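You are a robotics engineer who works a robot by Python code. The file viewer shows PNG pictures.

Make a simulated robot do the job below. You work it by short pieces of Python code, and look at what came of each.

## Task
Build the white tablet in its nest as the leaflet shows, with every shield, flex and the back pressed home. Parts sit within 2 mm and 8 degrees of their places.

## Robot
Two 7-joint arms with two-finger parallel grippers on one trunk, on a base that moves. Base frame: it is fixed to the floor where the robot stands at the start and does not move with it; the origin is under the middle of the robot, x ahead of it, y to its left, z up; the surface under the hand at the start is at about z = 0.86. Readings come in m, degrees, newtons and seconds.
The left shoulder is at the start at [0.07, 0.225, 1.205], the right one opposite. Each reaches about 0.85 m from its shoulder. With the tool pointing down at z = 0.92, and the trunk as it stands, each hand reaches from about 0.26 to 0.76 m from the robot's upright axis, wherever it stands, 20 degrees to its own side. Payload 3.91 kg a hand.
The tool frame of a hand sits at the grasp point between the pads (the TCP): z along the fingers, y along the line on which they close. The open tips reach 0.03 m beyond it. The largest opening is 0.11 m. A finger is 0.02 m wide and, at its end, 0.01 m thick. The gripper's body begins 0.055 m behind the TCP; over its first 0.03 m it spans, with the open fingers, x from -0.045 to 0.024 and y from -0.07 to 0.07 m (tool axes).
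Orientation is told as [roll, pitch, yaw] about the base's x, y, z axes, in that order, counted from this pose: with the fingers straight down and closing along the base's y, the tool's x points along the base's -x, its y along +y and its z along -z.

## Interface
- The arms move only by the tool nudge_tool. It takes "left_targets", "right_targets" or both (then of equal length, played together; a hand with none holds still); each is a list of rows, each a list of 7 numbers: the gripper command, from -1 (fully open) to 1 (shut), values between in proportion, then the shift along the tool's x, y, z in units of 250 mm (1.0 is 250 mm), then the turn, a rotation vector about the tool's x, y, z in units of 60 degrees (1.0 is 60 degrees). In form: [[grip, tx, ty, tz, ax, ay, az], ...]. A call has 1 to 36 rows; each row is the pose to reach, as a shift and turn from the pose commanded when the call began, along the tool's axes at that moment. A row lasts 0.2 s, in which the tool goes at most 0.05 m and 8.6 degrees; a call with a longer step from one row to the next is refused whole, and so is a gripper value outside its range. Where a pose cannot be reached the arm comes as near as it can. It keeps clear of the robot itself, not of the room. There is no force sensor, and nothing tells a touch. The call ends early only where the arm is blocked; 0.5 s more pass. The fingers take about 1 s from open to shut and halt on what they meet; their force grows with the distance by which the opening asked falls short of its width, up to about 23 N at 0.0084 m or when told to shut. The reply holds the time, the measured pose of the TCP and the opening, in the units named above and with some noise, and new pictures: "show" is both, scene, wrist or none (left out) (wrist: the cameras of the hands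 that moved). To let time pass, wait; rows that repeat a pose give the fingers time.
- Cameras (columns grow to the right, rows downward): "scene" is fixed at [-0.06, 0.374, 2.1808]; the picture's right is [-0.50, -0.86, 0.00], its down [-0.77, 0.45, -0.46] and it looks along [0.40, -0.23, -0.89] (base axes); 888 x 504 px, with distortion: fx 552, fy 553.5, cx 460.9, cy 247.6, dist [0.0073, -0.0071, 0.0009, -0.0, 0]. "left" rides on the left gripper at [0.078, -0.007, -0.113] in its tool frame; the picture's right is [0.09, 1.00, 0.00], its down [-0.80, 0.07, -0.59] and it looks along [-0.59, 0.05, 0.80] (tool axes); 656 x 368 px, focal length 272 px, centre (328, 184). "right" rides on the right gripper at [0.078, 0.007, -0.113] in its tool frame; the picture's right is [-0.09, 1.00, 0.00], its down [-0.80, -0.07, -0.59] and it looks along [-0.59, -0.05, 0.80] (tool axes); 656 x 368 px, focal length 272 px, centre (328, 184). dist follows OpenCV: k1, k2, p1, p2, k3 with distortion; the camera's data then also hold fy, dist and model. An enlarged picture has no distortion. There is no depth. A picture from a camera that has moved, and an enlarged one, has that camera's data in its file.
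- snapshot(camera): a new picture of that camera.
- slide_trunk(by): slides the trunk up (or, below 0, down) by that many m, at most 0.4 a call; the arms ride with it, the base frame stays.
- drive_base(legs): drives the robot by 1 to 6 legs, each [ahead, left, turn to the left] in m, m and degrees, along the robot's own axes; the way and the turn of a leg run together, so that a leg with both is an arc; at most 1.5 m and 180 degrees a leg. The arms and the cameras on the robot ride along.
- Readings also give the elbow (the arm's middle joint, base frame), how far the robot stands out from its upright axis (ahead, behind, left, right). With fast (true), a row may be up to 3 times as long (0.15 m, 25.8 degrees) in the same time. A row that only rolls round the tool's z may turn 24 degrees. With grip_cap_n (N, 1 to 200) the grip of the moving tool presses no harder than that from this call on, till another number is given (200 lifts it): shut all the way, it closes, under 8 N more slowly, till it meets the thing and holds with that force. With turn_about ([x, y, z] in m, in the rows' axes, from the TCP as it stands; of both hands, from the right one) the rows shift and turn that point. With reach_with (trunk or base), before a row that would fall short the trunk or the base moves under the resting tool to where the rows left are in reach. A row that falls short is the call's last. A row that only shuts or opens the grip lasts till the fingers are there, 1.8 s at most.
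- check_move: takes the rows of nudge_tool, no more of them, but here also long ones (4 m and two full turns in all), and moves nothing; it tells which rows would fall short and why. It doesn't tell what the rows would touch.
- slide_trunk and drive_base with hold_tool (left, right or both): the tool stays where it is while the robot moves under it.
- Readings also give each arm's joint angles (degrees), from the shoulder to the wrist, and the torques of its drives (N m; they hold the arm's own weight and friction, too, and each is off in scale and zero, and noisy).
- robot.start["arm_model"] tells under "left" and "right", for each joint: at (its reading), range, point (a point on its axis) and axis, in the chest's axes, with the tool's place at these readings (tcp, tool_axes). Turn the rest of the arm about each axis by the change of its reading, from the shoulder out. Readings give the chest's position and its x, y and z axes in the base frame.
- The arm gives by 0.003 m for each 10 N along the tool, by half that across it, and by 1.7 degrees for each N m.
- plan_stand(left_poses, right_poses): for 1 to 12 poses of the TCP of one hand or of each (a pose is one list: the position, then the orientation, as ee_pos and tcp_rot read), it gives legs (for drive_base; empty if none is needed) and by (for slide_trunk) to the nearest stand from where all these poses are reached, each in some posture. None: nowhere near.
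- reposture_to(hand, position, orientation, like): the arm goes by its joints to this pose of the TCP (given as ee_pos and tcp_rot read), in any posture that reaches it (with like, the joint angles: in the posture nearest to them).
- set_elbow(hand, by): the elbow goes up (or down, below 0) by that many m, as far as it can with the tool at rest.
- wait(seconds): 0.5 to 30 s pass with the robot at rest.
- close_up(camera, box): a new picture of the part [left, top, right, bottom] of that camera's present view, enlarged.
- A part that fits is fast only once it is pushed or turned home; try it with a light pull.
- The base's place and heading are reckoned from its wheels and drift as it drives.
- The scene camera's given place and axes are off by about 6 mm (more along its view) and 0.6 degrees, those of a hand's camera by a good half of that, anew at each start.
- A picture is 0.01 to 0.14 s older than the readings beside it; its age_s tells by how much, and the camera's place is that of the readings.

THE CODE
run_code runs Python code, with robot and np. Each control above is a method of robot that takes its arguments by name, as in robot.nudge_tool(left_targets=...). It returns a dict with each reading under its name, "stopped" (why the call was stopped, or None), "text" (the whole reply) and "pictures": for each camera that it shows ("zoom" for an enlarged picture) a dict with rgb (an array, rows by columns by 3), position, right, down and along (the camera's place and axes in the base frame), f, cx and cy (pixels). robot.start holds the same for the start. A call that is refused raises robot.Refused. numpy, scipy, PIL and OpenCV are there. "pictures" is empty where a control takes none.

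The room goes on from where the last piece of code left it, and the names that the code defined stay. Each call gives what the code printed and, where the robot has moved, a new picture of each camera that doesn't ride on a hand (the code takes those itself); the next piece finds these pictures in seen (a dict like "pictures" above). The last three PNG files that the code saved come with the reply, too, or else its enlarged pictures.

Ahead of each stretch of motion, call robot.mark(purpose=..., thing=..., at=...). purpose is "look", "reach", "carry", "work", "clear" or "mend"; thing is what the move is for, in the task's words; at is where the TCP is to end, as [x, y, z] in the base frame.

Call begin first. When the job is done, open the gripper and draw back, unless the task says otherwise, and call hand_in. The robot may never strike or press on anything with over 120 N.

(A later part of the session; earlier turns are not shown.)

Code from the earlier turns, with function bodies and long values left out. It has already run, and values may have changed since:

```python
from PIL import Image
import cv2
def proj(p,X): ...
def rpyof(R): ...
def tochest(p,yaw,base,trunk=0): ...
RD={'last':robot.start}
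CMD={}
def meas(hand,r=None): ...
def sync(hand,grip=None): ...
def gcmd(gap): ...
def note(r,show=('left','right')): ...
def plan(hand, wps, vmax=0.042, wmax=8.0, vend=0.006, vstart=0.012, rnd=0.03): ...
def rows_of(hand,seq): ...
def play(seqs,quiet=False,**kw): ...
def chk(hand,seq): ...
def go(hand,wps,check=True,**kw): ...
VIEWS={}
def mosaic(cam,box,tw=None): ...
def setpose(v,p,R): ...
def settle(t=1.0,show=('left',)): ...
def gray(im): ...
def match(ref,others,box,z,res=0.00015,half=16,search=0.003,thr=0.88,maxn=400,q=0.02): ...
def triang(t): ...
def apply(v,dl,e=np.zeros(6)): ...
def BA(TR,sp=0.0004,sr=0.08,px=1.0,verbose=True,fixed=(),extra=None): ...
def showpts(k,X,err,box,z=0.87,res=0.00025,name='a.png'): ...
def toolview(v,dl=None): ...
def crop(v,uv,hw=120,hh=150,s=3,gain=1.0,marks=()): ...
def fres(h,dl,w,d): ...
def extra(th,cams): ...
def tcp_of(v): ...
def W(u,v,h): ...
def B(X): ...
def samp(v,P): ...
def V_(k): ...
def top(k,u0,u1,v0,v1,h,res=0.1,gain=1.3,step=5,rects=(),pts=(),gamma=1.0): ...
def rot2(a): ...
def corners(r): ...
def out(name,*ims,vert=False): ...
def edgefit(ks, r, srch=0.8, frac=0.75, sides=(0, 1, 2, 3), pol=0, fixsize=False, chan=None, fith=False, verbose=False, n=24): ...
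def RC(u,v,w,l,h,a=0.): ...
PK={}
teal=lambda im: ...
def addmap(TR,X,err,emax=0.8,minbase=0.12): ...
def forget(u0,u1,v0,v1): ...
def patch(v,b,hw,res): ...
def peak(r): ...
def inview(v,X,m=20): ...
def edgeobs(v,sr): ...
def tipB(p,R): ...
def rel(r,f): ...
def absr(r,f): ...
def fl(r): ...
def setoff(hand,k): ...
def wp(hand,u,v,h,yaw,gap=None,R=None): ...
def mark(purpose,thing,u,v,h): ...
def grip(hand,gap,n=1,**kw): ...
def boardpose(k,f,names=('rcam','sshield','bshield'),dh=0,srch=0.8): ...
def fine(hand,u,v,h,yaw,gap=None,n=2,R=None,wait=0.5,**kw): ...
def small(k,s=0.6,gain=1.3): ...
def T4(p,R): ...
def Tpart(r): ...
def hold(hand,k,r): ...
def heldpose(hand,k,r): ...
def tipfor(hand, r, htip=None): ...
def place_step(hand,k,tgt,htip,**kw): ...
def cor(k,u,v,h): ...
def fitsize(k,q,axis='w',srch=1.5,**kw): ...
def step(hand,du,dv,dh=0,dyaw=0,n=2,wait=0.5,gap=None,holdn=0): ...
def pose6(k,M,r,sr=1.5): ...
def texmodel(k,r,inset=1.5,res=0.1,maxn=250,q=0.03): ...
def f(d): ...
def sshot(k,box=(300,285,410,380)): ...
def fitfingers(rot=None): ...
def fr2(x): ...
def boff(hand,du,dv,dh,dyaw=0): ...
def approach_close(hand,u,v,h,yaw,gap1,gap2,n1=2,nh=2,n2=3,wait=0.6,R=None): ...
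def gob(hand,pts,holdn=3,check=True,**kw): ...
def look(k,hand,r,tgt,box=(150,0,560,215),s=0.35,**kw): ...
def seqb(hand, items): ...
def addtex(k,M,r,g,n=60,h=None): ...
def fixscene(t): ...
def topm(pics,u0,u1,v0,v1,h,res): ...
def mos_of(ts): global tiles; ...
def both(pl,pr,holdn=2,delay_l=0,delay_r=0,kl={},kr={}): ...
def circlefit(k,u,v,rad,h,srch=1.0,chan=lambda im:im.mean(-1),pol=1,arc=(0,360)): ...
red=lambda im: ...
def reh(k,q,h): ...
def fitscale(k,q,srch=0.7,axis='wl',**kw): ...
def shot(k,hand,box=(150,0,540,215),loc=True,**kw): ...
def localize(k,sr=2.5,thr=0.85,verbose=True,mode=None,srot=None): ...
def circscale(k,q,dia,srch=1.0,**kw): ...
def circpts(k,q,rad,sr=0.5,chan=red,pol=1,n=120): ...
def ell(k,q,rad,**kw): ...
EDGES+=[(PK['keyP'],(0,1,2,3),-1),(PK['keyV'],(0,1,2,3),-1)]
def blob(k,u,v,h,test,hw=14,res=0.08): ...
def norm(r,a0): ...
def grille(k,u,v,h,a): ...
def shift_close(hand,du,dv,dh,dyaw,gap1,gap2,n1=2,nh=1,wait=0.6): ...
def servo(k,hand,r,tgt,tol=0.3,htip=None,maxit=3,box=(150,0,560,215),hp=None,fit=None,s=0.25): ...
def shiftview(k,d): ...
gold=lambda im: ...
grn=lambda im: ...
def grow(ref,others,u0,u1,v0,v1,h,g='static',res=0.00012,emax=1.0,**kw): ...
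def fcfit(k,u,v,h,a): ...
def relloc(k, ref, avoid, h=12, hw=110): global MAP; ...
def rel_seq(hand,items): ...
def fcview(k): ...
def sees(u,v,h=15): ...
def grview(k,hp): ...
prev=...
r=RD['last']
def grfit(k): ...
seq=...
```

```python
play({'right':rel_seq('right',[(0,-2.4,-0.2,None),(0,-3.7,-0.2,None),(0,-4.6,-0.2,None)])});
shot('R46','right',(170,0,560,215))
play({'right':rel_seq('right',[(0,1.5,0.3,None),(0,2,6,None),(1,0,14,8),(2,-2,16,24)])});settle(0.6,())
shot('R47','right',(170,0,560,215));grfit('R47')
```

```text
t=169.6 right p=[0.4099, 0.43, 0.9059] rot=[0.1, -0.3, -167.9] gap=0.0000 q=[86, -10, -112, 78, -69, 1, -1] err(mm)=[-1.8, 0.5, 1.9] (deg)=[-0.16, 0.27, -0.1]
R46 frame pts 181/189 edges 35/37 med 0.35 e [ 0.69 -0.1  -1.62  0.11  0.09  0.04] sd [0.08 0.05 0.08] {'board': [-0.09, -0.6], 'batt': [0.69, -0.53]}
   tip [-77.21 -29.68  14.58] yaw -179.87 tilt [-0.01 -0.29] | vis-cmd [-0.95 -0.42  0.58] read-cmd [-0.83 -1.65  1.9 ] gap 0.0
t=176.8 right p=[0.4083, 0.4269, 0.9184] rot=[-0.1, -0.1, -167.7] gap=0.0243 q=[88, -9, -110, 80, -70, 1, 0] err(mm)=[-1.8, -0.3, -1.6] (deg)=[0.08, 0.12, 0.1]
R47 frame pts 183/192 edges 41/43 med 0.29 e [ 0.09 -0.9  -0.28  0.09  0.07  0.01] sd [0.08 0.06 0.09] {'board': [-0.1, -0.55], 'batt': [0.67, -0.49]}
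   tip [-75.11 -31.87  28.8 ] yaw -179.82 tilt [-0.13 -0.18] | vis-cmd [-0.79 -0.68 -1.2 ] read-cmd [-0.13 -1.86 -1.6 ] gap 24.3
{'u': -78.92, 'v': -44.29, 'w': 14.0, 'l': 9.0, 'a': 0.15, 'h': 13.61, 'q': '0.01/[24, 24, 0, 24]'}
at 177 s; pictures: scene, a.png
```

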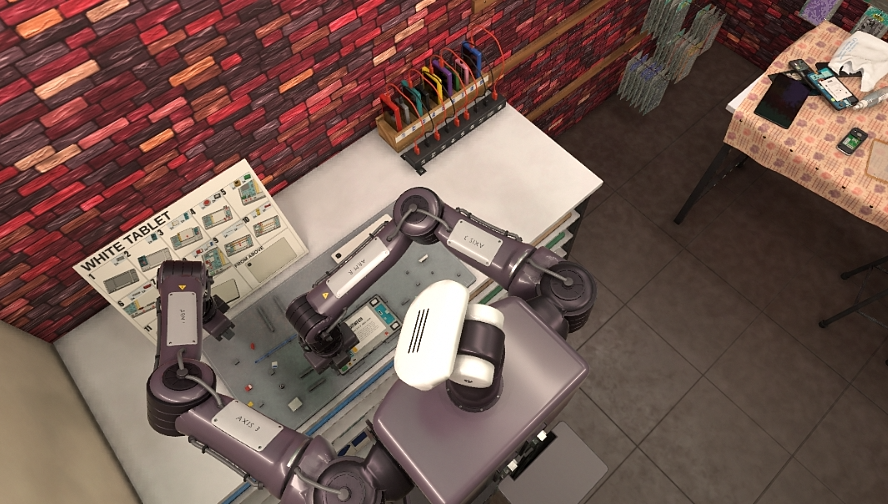

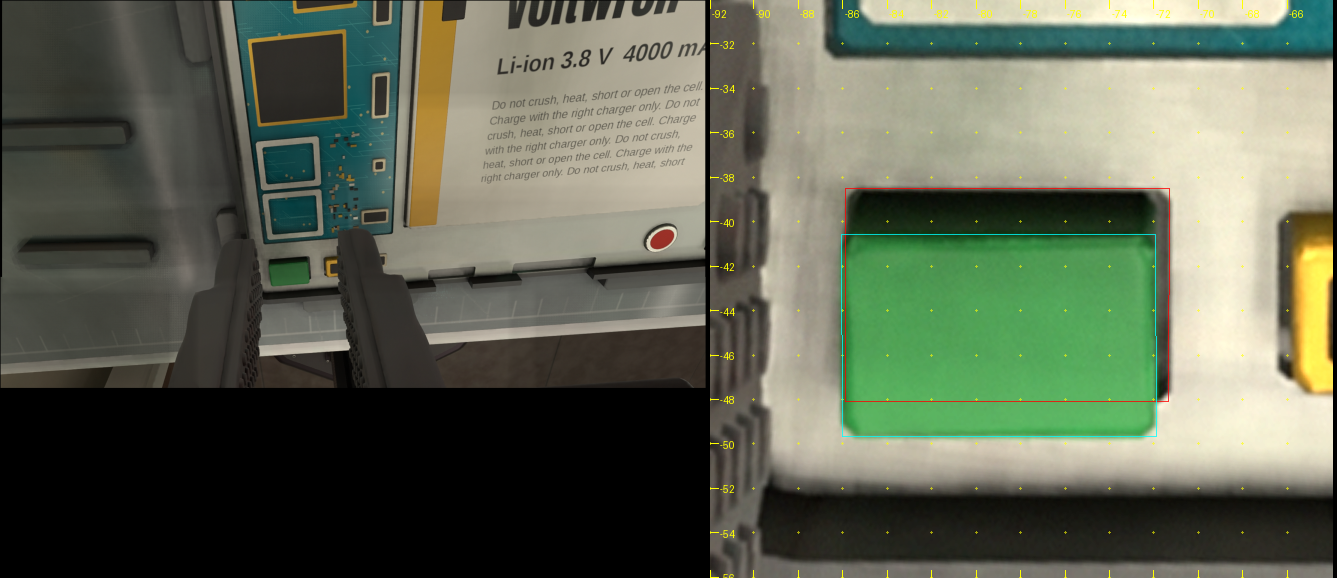

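```python
print(sees(15,-52));print(sees(-20,-52));print(sees(-244,211))
print(EDGES)
out('a',top('R47',-35,40,-60,-44,16.9,0.055,rects=[PK['keyP'],PK['keyV']],gain=1.8,step=5),top('R38',228,268,40,62,17,0.035,gain=1.4,step=2),vert=True)
out('b',top('L27',-260,-228,196,226,10.5,0.04,gain=1.8,step=2))
```

```text
[('L25', 141, [-11.0, 7.0, 141.0]), ('L26', 141, [-11.0, 8.0, 141.0]), ('L24', 142, [-12.0, 5.0, 142.0]), ('R5', 148, [-11.0, 56.0, 137.0]), ('R6', 148, [-13.0, 57.0, 137.0]), ('R7', 148, [-13.0, 57.0, 136.0]), ('R8', 151, [-12.0, 56.0, 140.0]), ('R15', 166, [36.0, 86.0, 138.0]), ('R12', 167, [36.0, 87.0, 139.0]), ('R13', 167, [37.0, 86.0, 139.0]), ('R14', 167, [36.0, 86.0, 139.0]), ('R16', 172, [34.0, 85.0, 146.0]), ('R34', 173, [-62.0, 86.0, 137.0]), ('R35', 173, [-63.0, 87.0, 137.0]), ('R27', 176, [-74.0, 86.0, 136.0]), ('R28a', 178, [-75.0, 86.0, 137.0]), ('R29', 178, [-75.0, 86.0, 137.0]), ('R36', 178, [-74.0, 85.0, 138.0]), ('R37', 178, [-74.0, 85.0, 138.0]), ('R31', 179, [-75.0, 87.0, 138.0]), ('R26', 180, [-77.0, 84.0, 140.0]), ('R32', 180, [-75.0, 87.0, 139.0]), ('R33', 182, [-75.0, 87.0, 142.0]), ('R42', 184, [-87.0, 83.0, 140.0]), ('R43', 185, [-88.0, 82.0, 140.0]), ('R44', 185, [-89.0, 83.0, 141.0]), ('R30', 186, [-75.0, 85.0, 148.0]), ('R41', 186, [-89.0, 83.0, 141.0]), ('R40', 188, [-89.0, 84.0, 143.0]), ('R46', 190, [-90.0, 97.0, 138.0]), ('R45', 193, [-90.0, 102.0, 137.0]), ('R47', 199, [-88.0, 95.0, 152.0]), ('L3', 275, [-169.0, 116.0, 185.0]), ('L2', 353, [-210.0, 109.0, 263.0]), ('L1', 469, [-283.0, 40.0, 373.0]), ('L1f', 469, [-283.0, 40.0, 372.0]), ('S1', 1372, [-117.0, -452.0, 1291.0]), ('S2', 1372, [-117.0, -452.0, 1291.0]), ('S0', 1372, [-117.0, -452.0, 1291.0])]
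[('R34', 164, [-27.0, 86.0, 137.0]), ('R35', 164, [-28.0, 87.0, 137.0]), ('R27', 165, [-39.0, 86.0, 136.0]), ('R28a', 166, [-40.0, 86.0, 137.0]), ('R36', 166, [-39.0, 85.0, 138.0]), ('R37', 166, [-39.0, 85.0, 138.0]), ('R29', 167, [-40.0, 86.0, 137.0]), ('R31', 167, [-40.0, 87.0, 138.0]), ('R26', 168, [-42.0, 84.0, 140.0]), ('R32', 168, [-40.0, 87.0, 139.0]), ('R42', 170, [-52.0, 83.0, 140.0]), ('R33', 171, [-40.0, 87.0, 142.0]), ('R43', 171, [-53.0, 82.0, 140.0]), ('R44', 171, [-54.0, 83.0, 141.0]), ('R41', 172, [-54.0, 83.0, 141.0]), ('R40', 174, [-54.0, 84.0, 143.0]), ('R30', 175, [-40.0, 85.0, 148.0]), ('R15', 177, [71.0, 86.0, 138.0]), ('R46', 177, [-55.0, 97.0, 138.0]), ('R12', 178, [71.0, 87.0, 139.0]), ('R13', 178, [72.0, 86.0, 139.0]), ('R14', 178, [71.0, 86.0, 139.0]), ('R45', 179, [-55.0, 102.0, 137.0]), ('R16', 182, [69.0, 85.0, 146.0]), ('R47', 186, [-53.0, 95.0, 152.0]), ('L4', 218, [-127.0, 114.0, 136.0]), ('L3', 255, [-134.0, 116.0, 185.0]), ('L2', 333, [-175.0, 109.0, 263.0]), ('L1', 449, [-248.0, 40.0, 373.0]), ('L1f', 449, [-248.0, 40.0, 372.0]), ('S1', 1370, [-82.0, -452.0, 1291.0]), ('S2', 1370, [-82.0, -452.0, 1291.0]), ('S0', 1370, [-82.0, -452.0, 1291.0])]
[('L27', 196, [-62.0, -32.0, 184.0]), ('L1', 434, [-24.0, -223.0, 373.0]), ('S1', 1482, [142.0, -715.0, 1291.0]), ('S0', 1482, [142.0, -715.0, 1291.0])]
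[({'u': -78.6, 'v': -43.32, 'w': 14.56, 'l': 9.59, 'a': -0.14, 'h': 12.11, 'q': '0.02/[63, 72, 72, 72]'}, (0, 1, 2, 3), -1), ({'u': -64.48, 'v': 9.68, 'w': 44.54, 'l': 84.63, 'a': -0.16, 'h': 12.15, 'q': '0.03/[66, 72, 72, 72]'}, (0, 1, 2, 3), -1), ({'u': 77.3, 'v': 1.3, 'w': 22.6, 'l': 56.6, 'a': -0.14, 'h': 12.15}, (0, 1, 2, 3), -1), ({'u': -20.62, 'v': -50.27, 'w': 16.6, 'l': 4.1, 'a': -0.15, 'h': 12.15}, (0, 1, 2, 3), -1), ({'u': 15.35, 'v': -50.36, 'w': 28.6, 'l': 4.1, 'a': -0.15, 'h': 12.15}, (0, 1, 2, 3), -1)]
at 177 s; pictures: a.png, b.png
```

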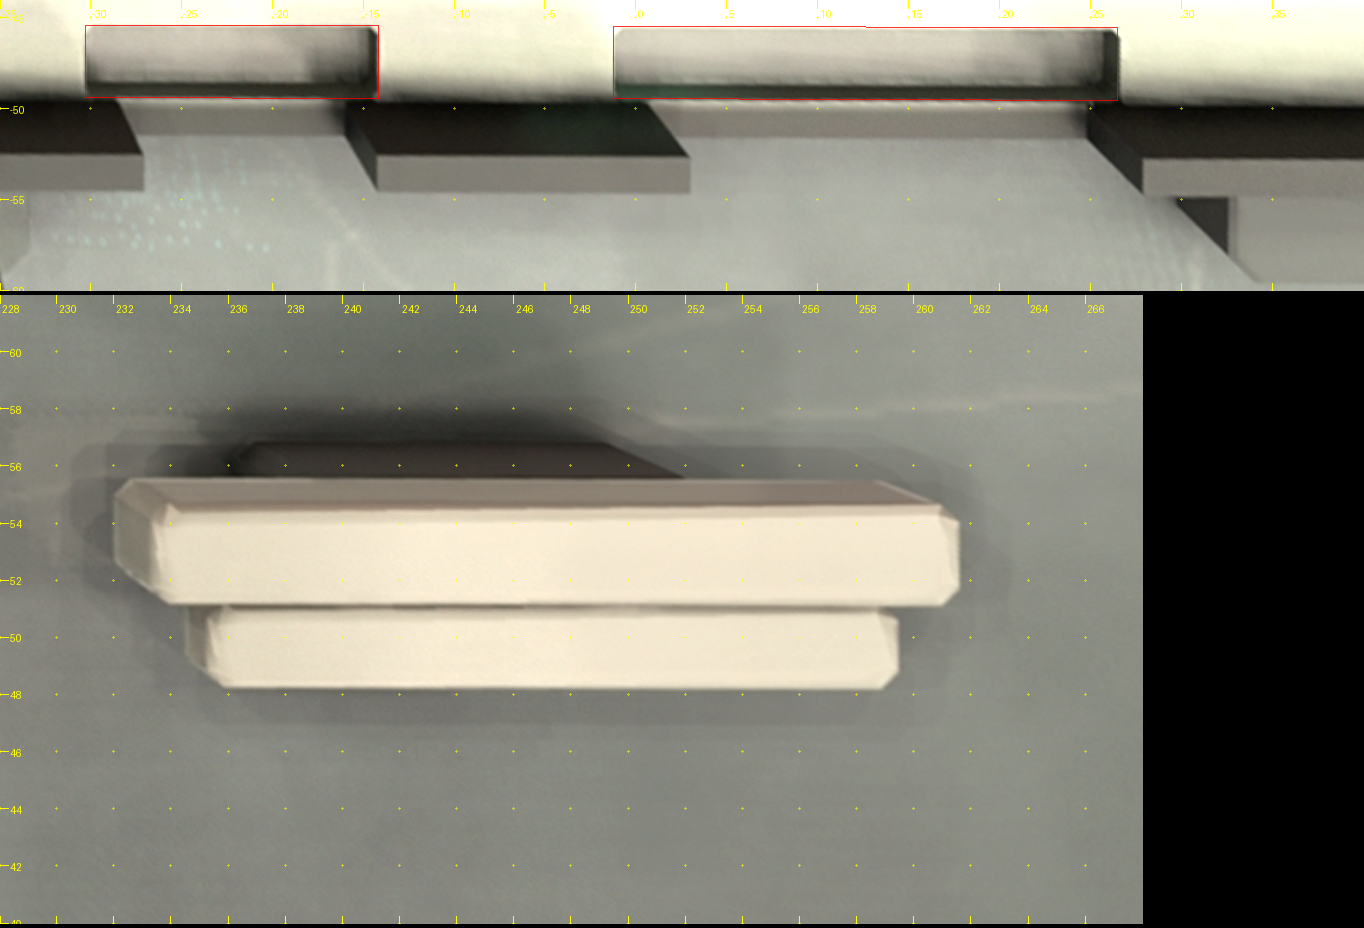

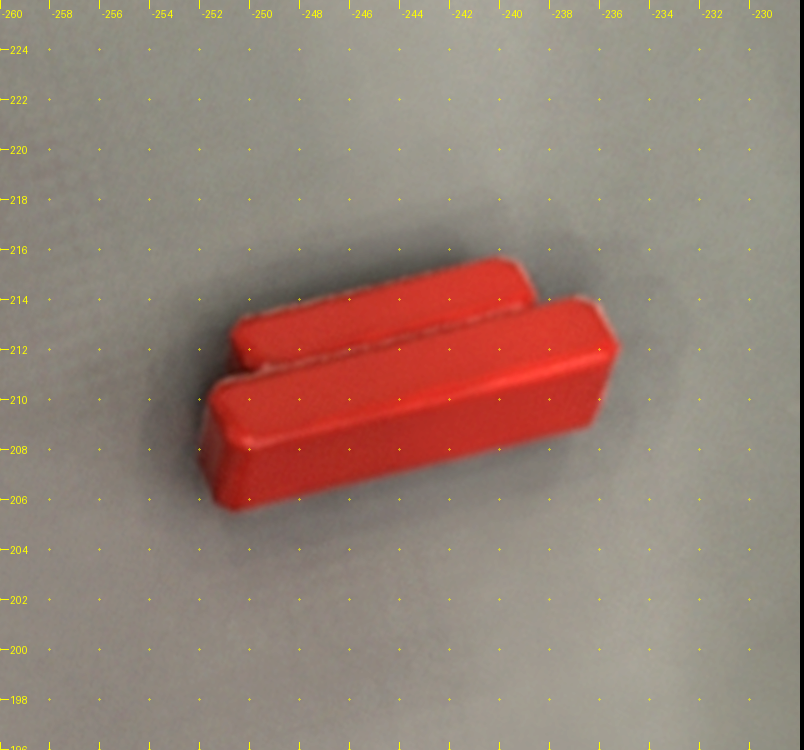

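```python
L=np.array(Image.open('leaf.png').convert('RGB'))
z=lambda b,s:cv2.resize(L[b[1]:b[3],b[0]:b[2]],None,fx=s,fy=s,interpolation=cv2.INTER_CUBIC)
out('a',z((225,600,500,690),5),z((160,790,400,930),5),z((790,1340,1030,1430),5),vert=True)
out('b',top('R24',228,268,44,60,18.5,0.03,gain=1.2,step=2),top('R2',228,268,44,60,18.5,0.03,gain=1.2,step=2),vert=True)
```

```text
at 177 s; pictures: a.png, b.png
```

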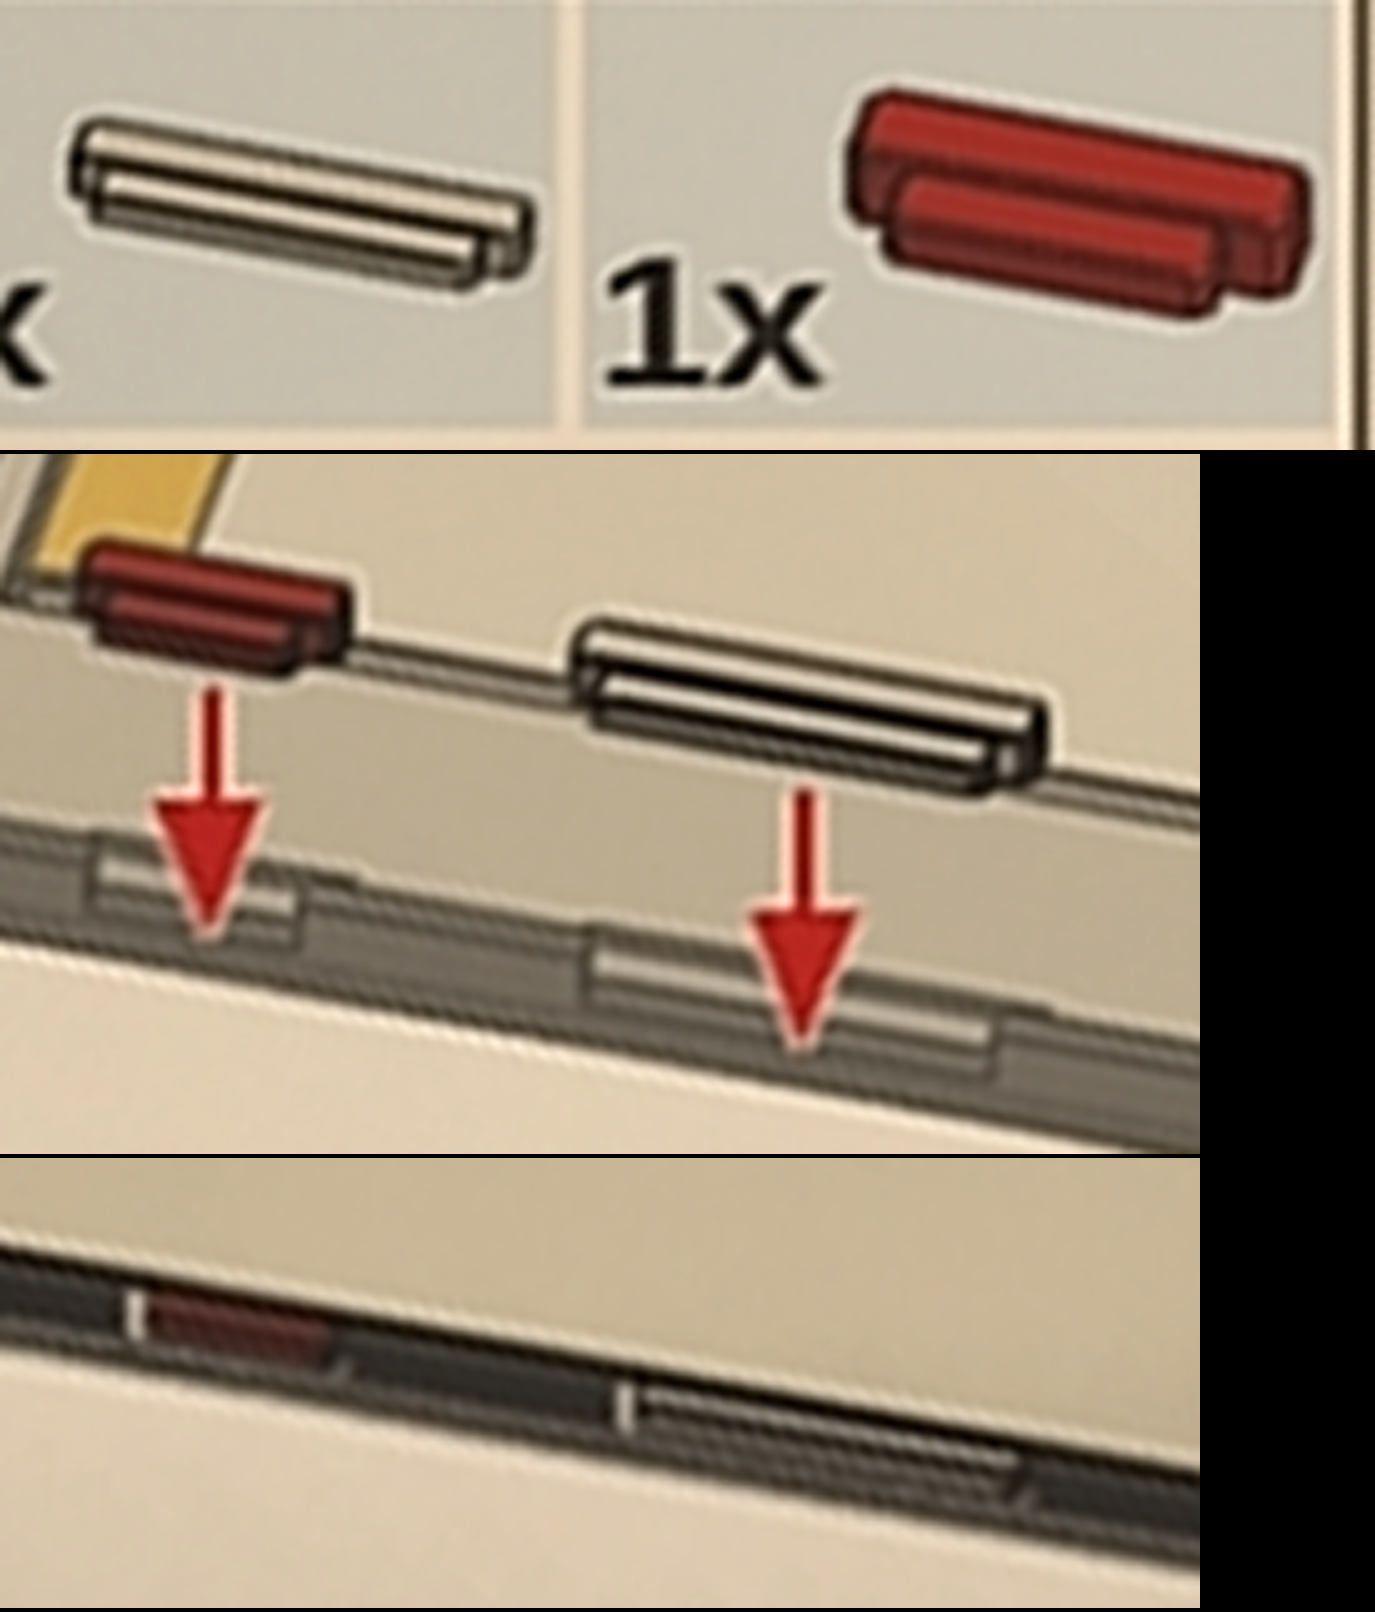

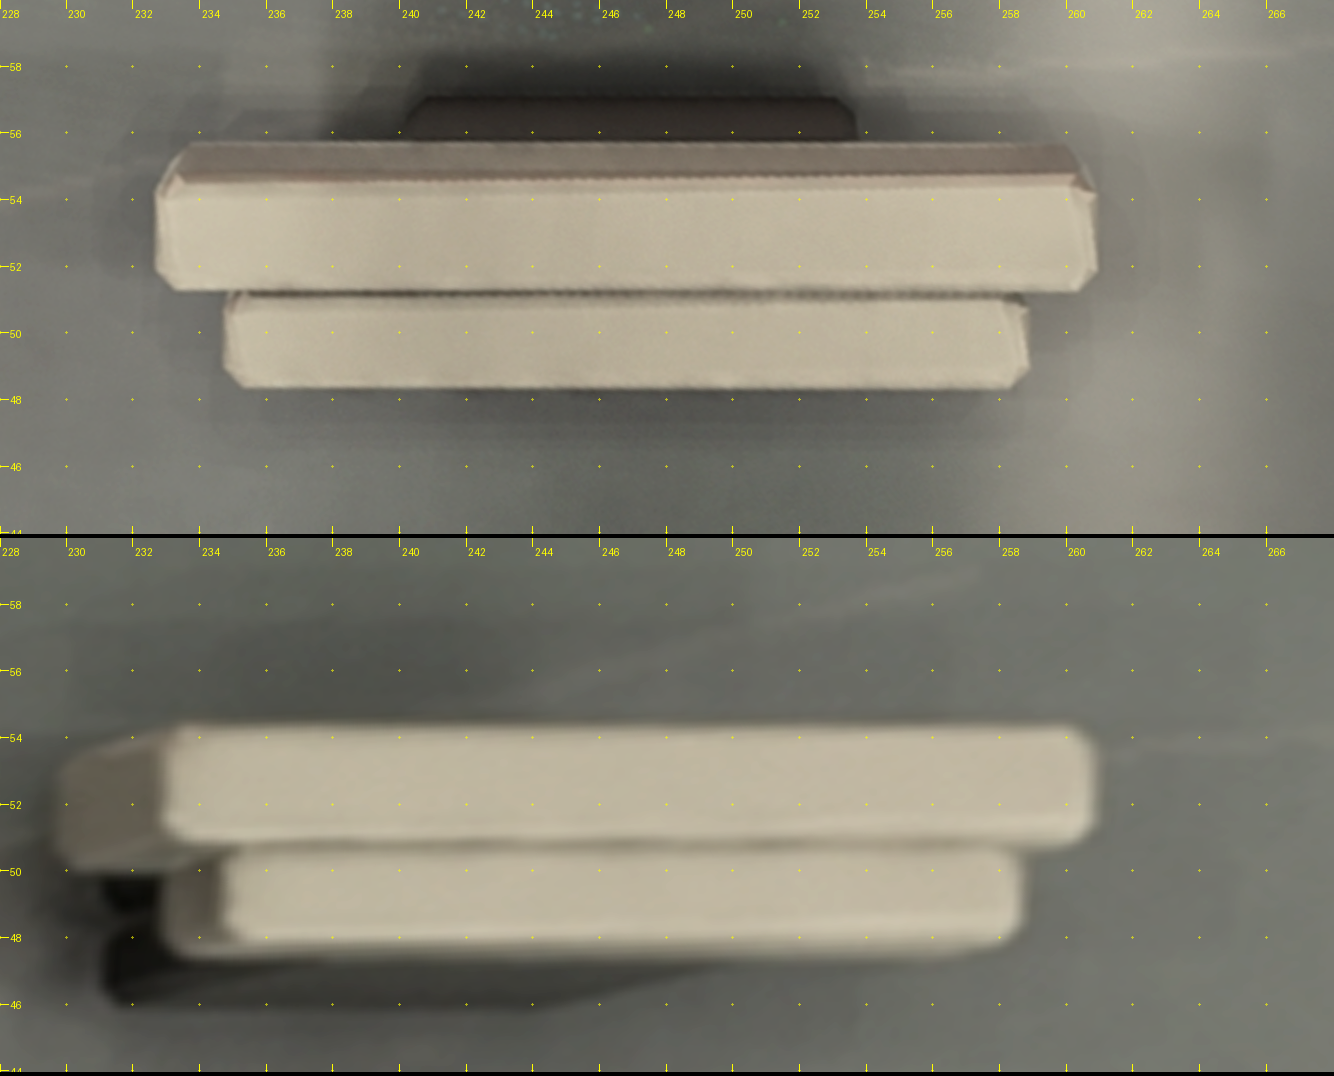

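```python
EDGES[:]=[e for e in EDGES if e[0]['u']!=-78.6];forget(-88,-57,-51,-36)
KA=13.7;KN=np.array([-np.sin(np.radians(KA)),np.cos(np.radians(KA))]);KP=np.array([-244.3,210.15])
print('left cmd tip',tipB(CMD['left']['p'],CMD['left']['R']),'L27 tip',tipB(*VIEWS['L27']['tcp']))
mark('reach','volume key and power key',247,51.3,16.8)
boff('right',-0.5,-0.5,0,0);boff('left',-0.3,0.3,0.2,0)
pl=KP+KN*3.5
both([(pl[0],pl[1],24,-90+KA,14)],[(-60,-28,48,188,20),(247,51.3,48,270,14),(247,51.3,16.8,270,14)],delay_l=8,kr=dict(vend=0.003),kl=dict(vend=0.004))
settle(0.6,('left','right'))
shot('R48','right',(190,0,500,215),mode='static');shot('L28','left',(190,0,500,215),mode='static')
out('a',small('R48',0.35,1),top('R48',228,268,40,62,18.7,0.05,gain=1.2,step=2))
out('b',small('L28',0.35,1.3),top('L28',-258,-230,200,222,10.5,0.045,gain=1.8,step=2))
```

```text
left cmd tip [-234.6  199.5   61.8] L27 tip [-235.29780641  197.68644661   60.75876057]
t=181.7 left p=[0.6146, 0.6447, 0.9136] rot=[-0.1, 0.0, -64.3] gap=0.0141 q=[90, 19, -127, 42, -63, 26, 43] err(mm)=[0.9, -0.1, -0.2] (deg)=[-0.04, 0.09, 0.0]
t=181.7 right p=[0.557, 0.1324, 0.9078] rot=[0.1, 0.2, -77.8] gap=0.0142 q=[101, 38, -129, 99, -57, 4, -121] err(mm)=[-1.1, 2.7, 1.0] (deg)=[0.22, -0.06, 0.2]
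t=182.3 left p=[0.6147, 0.6448, 0.9137] rot=[-0.1, 0.0, -64.3] gap=0.0141 q=[90, 20, -127, 42, -63, 26, 43] err(mm)=[1.0, -0.0, -0.1] (deg)=[-0.04, 0.09, 0.0]
t=182.3 right p=[0.5569, 0.1324, 0.9077] rot=[0.1, 0.2, -77.8] gap=0.0142 q=[101, 38, -129, 99, -57, 4, -121] err(mm)=[-1.2, 2.7, 0.9] (deg)=[0.22, -0.06, 0.2]
R48 static pts 0/0 edges 0/0 med -1.00 e [0. 0. 0. 0. 0. 0.] sd [1. 1. 1.] {}
   tip [245.53  51.94  18.38] yaw -89.70 tilt [0.1  0.15] | vis-cmd [-1.89  0.09  1.58] read-cmd [-2.92 -0.63  0.9 ] gap 14.2
L28 static pts 0/0 edges 0/0 med -1.00 e [0. 0. 0. 0. 0. 0.] sd [1. 1. 1.] {}
   tip [-244.41  213.87   22.41] yaw -76.31 tilt [-0.07 -0.08] | vis-cmd [ 0.37  0.64 -1.39] read-cmd [ 0.23  0.99 -0.1 ] gap 14.1
at 182 s; pictures: scene, a.png, b.png
```

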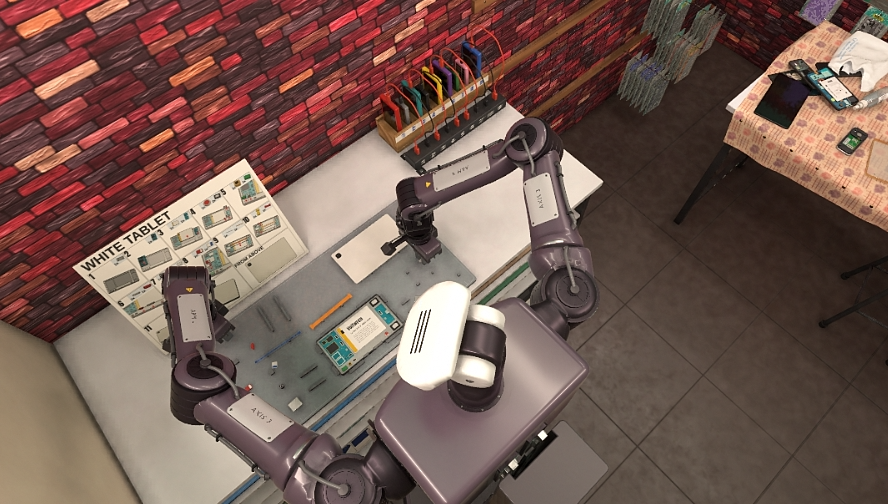

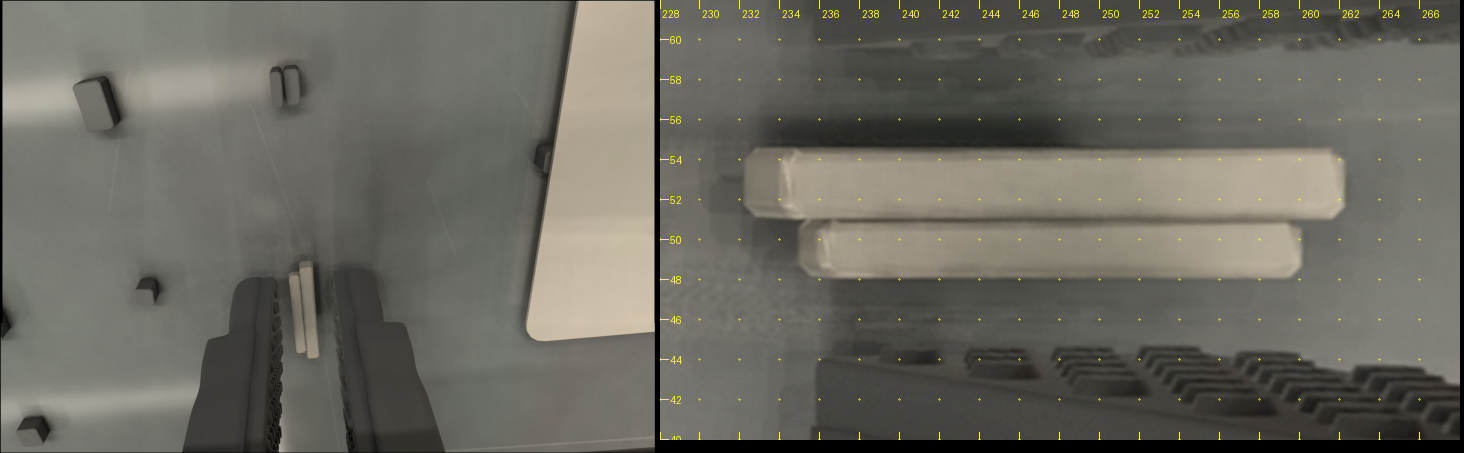

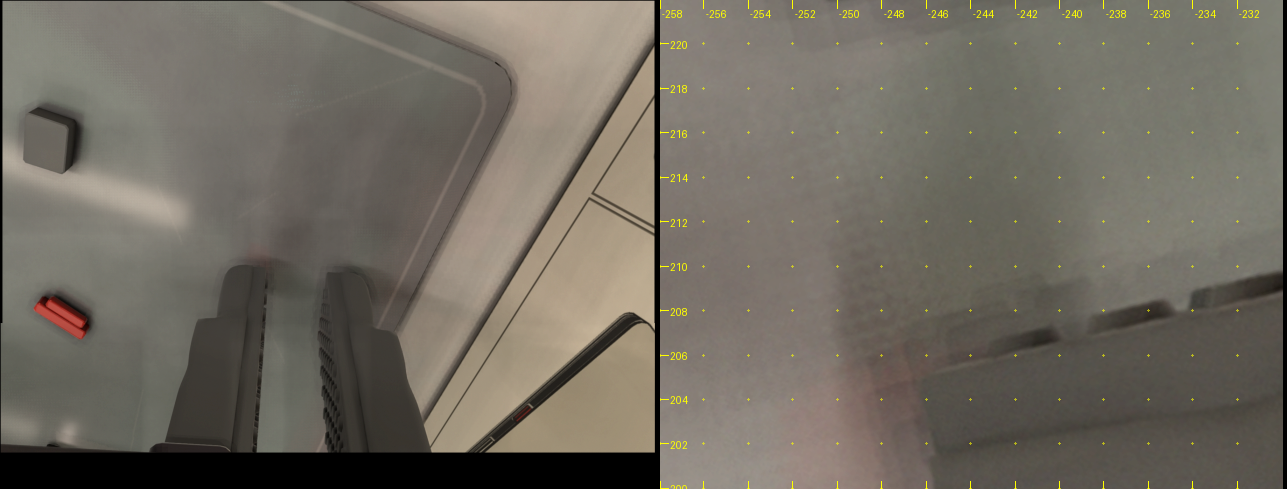

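```python
shot('L28w','left',(0,0,656,260),mode='static')
out('a',top('L27',-330,-150,90,250,9,0.25,gain=1.4,step=20),top('L28w',-330,-150,90,250,9,0.25,gain=1.4,step=20))
out('b',top('S0',-330,-150,90,250,9,0.25,gain=1.2,step=20),top('L1',-330,-150,90,250,9,0.25,gain=1.4,step=20))
```

```text
L28w static pts 0/0 edges 0/0 med -1.00 e [0. 0. 0. 0. 0. 0.] sd [1. 1. 1.] {}
   tip [-244.41  213.87   22.41] yaw -76.31 tilt [-0.07 -0.08] | vis-cmd [ 0.37  0.64 -1.39] read-cmd [ 0.23  0.99 -0.1 ] gap 14.1
at 182 s; pictures: a.png, b.png
```

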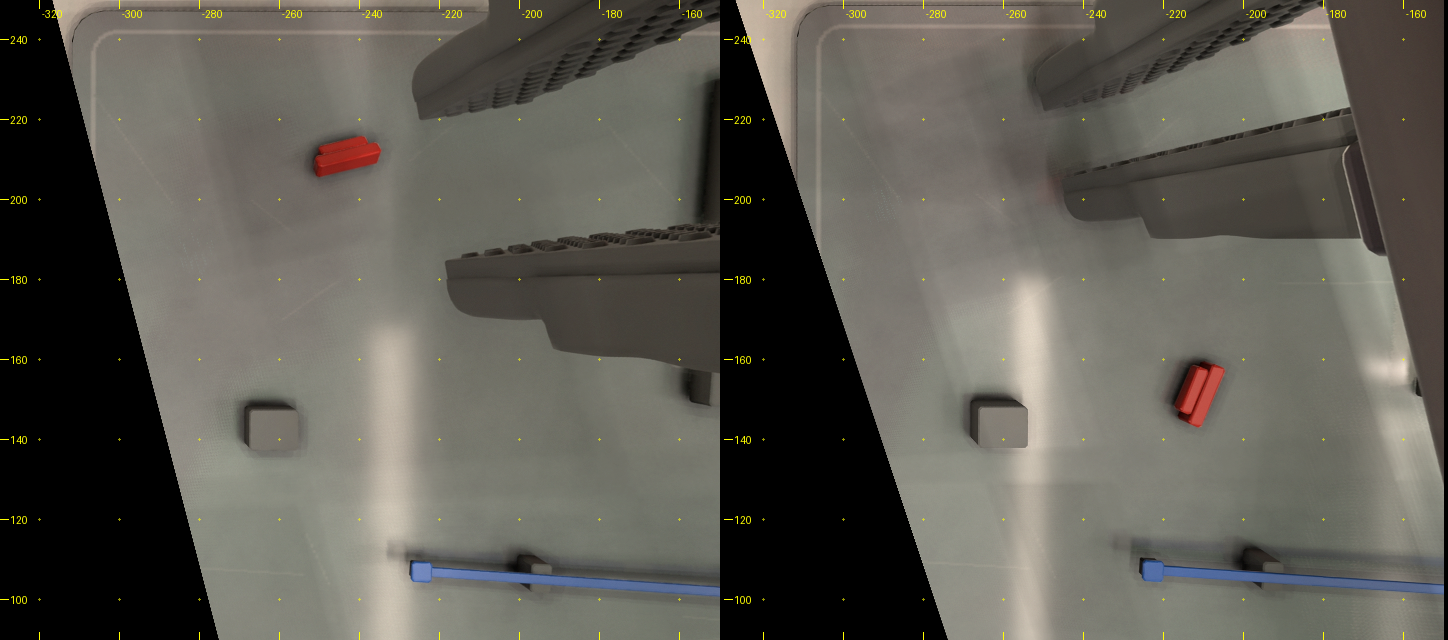

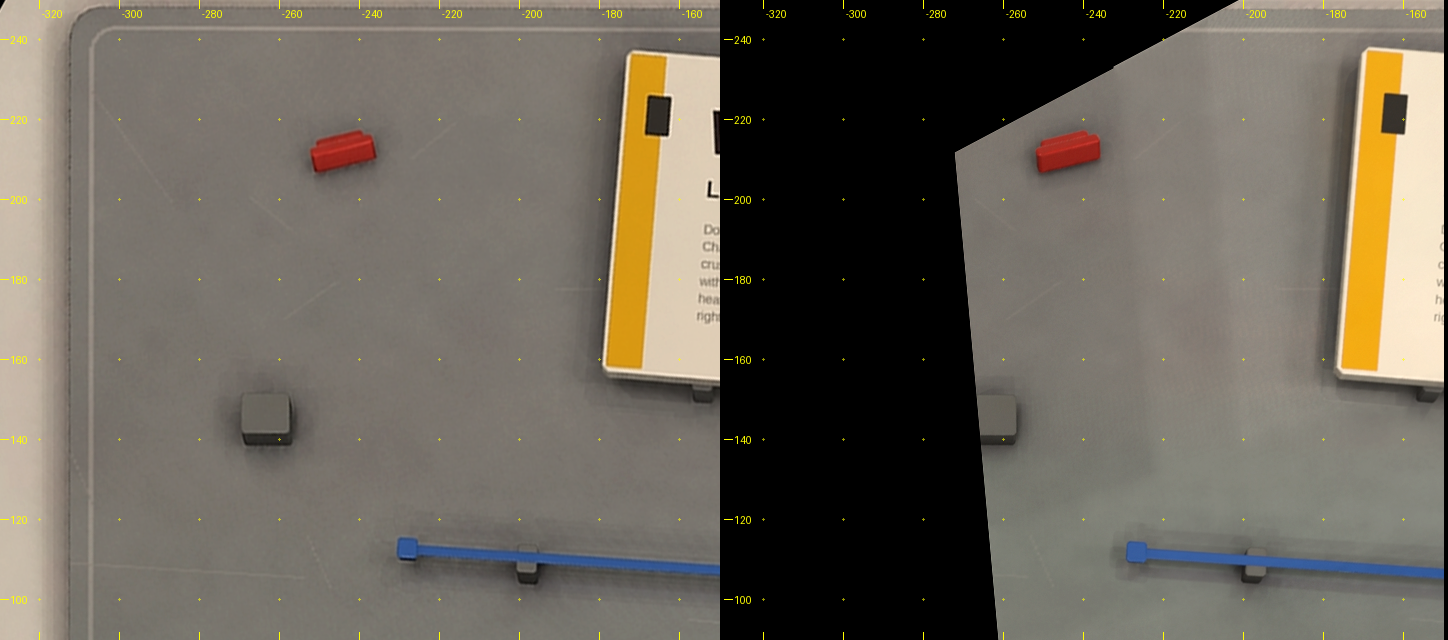

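```python
print(proj(VIEWS['S0'],W(-211,151,10)),proj(VIEWS['S0'],W(-244,211,10)))
p=proj(seen['scene'] if False else VIEWS['S0'],W(-211,151,10))[0]
sshot('S3',(225,320,300,375))
print(B(VIEWS['L28']['position']),B(VIEWS['S3']['position']))
out('a',top('L28',-224,-198,138,164,10.5,0.035,gain=1.5,step=2),top('S3',-224,-198,138,164,10.5,0.035,gain=1.3,step=2))
import glob;print(sorted(glob.glob('pics/*'))[-10:],len(glob.glob('pics/*')))
```

```text
[[382.2111202  905.04350342]] [[234.34254786 851.7685501 ]]
[-313.9966013   190.27454542  160.43791003] [-101.59965161 -504.10903521 1305.92295001]
['pics/995_zoom.json', 'pics/995_zoom.png', 'pics/996_zoom.json', 'pics/996_zoom.png', 'pics/997_zoom.json', 'pics/997_zoom.png', 'pics/998_zoom.json', 'pics/998_zoom.png', 'pics/999_zoom.json', 'pics/999_zoom.png'] 2962
at 182 s; pictures: a.png
```

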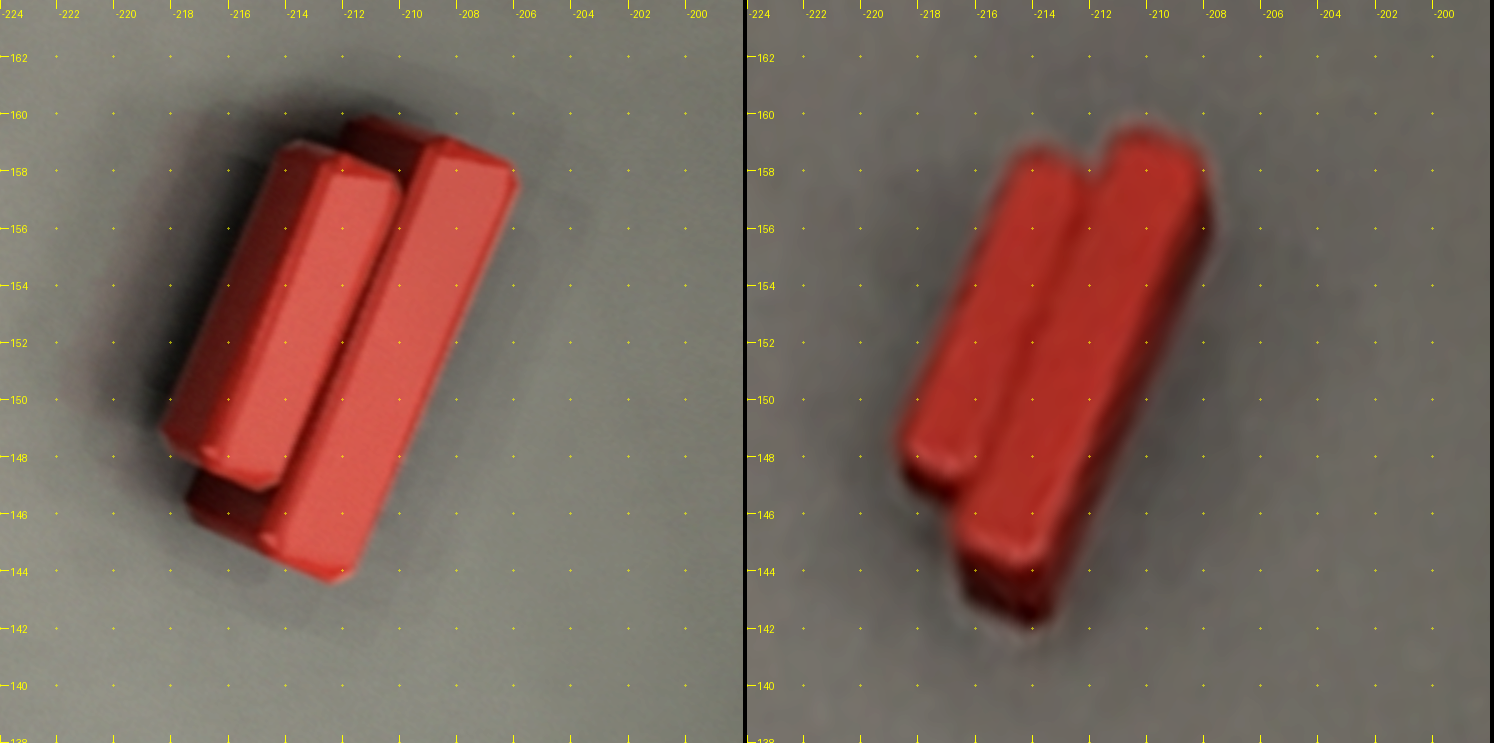

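```python
import json,re
fs=sorted(glob.glob('pics/*scene*.png'),key=lambda s:int(re.findall(r'(\d+)_',s)[0]));print(len(fs),fs[:2],fs[-2:])
print(open(fs[-1].replace('.png','.json')).read()[:600])
ims=[]
for f in fs:
    im=np.array(Image.open(f).convert('RGB')).astype(int);c=im[325:365,215:275];m=(c[...,0]-c[...,1]>45)&(c[...,1]<80)
    ys,xs=np.nonzero(m);print(re.findall(r'(\d+)_',f)[0],m.sum(),(round(xs.mean()+215,1),round(ys.mean()+325,1)) if m.sum() else '',end=' | ')
out('a',np.zeros((8,8,3),np.uint8))
```

```text
77 ['pics/000_scene.png', 'pics/001_scene.png'] ['pics/1590_scene.png', 'pics/1626_scene.png']
{"position": [-0.06, 0.374, 2.1808], "right": [-0.5047, -0.8633, 0.0], "down": [-0.7666, 0.4482, -0.4599], "along": [0.3971, -0.2321, -0.888], "f": 552.0, "cx": 460.9, "cy": 247.6, "fy": 553.5, "dist": [0.0073, -0.0071, 0.0009, -0.0, 0], "model": "radial", "age_s": 0.104}
000 19 (np.float64(228.2), np.float64(336.4)) | 001 18 (np.float64(228.3), np.float64(336.3)) | 087 19 (np.float64(228.2), np.float64(336.4)) | 089 19 (np.float64(228.2), np.float64(336.4)) | 092 17 (np.float64(228.1), np.float64(336.4)) | 094 18 (np.float64(228.3), np.float64(336.3)) | 096 18 (np.float64(228.3), np.float64(336.3)) | 097 0  | 098 0  | 121 0  | 192 0  | 221 0  | 241 17 (np.float64(228.1), np.float64(336.4)) | 253 18 (np.float64(228.3), np.float64(336.3)) | 265 18 (np.float64(228.3), np.float64(336.3)) | 289 16 (np.float64(228.4), np.float64(336.0)) | 308 21 (np.float64(228.4), np.float64(336.4)) | 327 20 (np.float64(228.3), np.float64(336.4)) | 346 16 (np.float64(228.4), np.float64(336.0)) | 365 16 (np.float64(228.3), np.float64(336.1)) | 384 13 (np.float64(228.0), np.float64(336.0)) | 404 0  | 423 0  | 447 0  | 470 0  | 493 0  | 516 0  | 539 0  | 562 0  | 612 18 (np.float64(228.3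), np.float64(336.3)) | 638 18 (np.float64(228.3), np.float64(336.3)) | 661 18 (np.float64(228.3), np.float64(336.3)) | 685 18 (np.float64(228.3), np.float64(336.3)) | 708 18 (np.float64(228.3), np.float64(336.3)) | 731 18 (np.float64(228.3), np.float64(336.3)) | 754 18 (np.float64(228.3), np.float64(336.3)) | 782 18 (np.float64(228.0), np.float64(336.5)) | 793 18 (np.float64(228.0), np.float64(336.5)) | 817 0  | 840 0  | 863 0  | 895 0  | 920 0  | 943 0  | 966 0  | 989 0  | 1012 0  | 1028 16 (np.float64(252.0), np.float64(345.8)) | 1043 16 (np.float64(252.0), np.float64(345.8)) | 1063 15 (np.float64(252.1), np.float64(345.7)) | 1082 16 (np.float64(252.0), np.float64(345.8)) | 1101 15 (np.float64(252.1), np.float64(345.7)) | 1138 16 (np.float64(252.0), np.float64(345.8)) | 1158 16 (np.float64(252.0), np.float64(345.8)) | 1177 16 (np.float64(252.0), np.float64(345.8)) | 1197 15 (np.float64(252.1), np.float64(345.7)) | 1216 15 (np.float64(252.1), np.float64(345.7)) | 1235 15 (np.float64(252.1), np.float64(345.7)) | 1254 15 (np.float64(252.1), np.float64(345.7)) | 1273 15 (np.float64(252.1), np.float64(345.7)) | 1292 15 (np.float64(252.1), np.float64(345.7)) | 1311 15 (np.float64(252.1), np.float64(345.7)) | 1330 15 (np.float64(252.1), np.float64(345.7)) | 1349 15 (np.float64(252.1), np.float64(345.7)) | 1368 15 (np.float64(252.1), np.float64(345.7)) | 1387 15 (np.float64(252.1), np.float64(345.7)) | 1406 16 (np.float64(252.0), np.float64(345.8)) | 1430 16 (np.float64(252.0), np.float64(345.8)) | 1439 16 (np.float64(252.0), np.float64(345.8)) | 1459 15 (np.float64(252.1), np.float64(345.7)) | 1478 15 (np.float64(252.1), np.float64(345.7)) | 1497 15 (np.float64(252.1), np.float64(345.7)) | 1516 15 (np.float64(252.1), np.float64(345.7)) | 1535 15 (np.float64(252.1), np.float64(345.7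)) | 1554 15 (np.float64(252.1), np.float64(345.7)) | 1590 15 (np.float64(252.1), np.float64(345.7)) | 1626 16 (np.float64(252.0), np.float64(345.8)) |
at 182 s; pictures: a.png
```

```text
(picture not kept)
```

```python
mark('reach','volume key',247,51.3,16.7)
shift_close('right',2.1,-0.55,-0.8,-0.2,11,3.6,n1=1,nh=1,wait=0.6)
shot('R49','right',(190,0,500,215),mode='static')
out('a',small('R49',0.35,1),top('R49',228,268,42,60,19.0,0.035,gain=1.2,step=2))
```

```text
t=184.1 right p=[0.5561, 0.1295, 0.9066] rot=[-0.1, 0.2, -78.1] gap=0.0063 q=[98, 39, -126, 98, -58, 2, -122] err(mm)=[-1.9, 2.0, 0.6] (deg)=[0.18, 0.14, 0.1]
R49 static pts 0/0 edges 0/0 med -1.00 e [0. 0. 0. 0. 0. 0.] sd [1. 1. 1.] {}
   tip [247.78  50.25  16.65] yaw -90.02 tilt [-0.11  0.2 ] | vis-cmd [-1.72 -0.94  0.65] read-cmd [-2.35 -1.47  0.6 ] gap 6.3
at 184 s; pictures: scene, a.png
```

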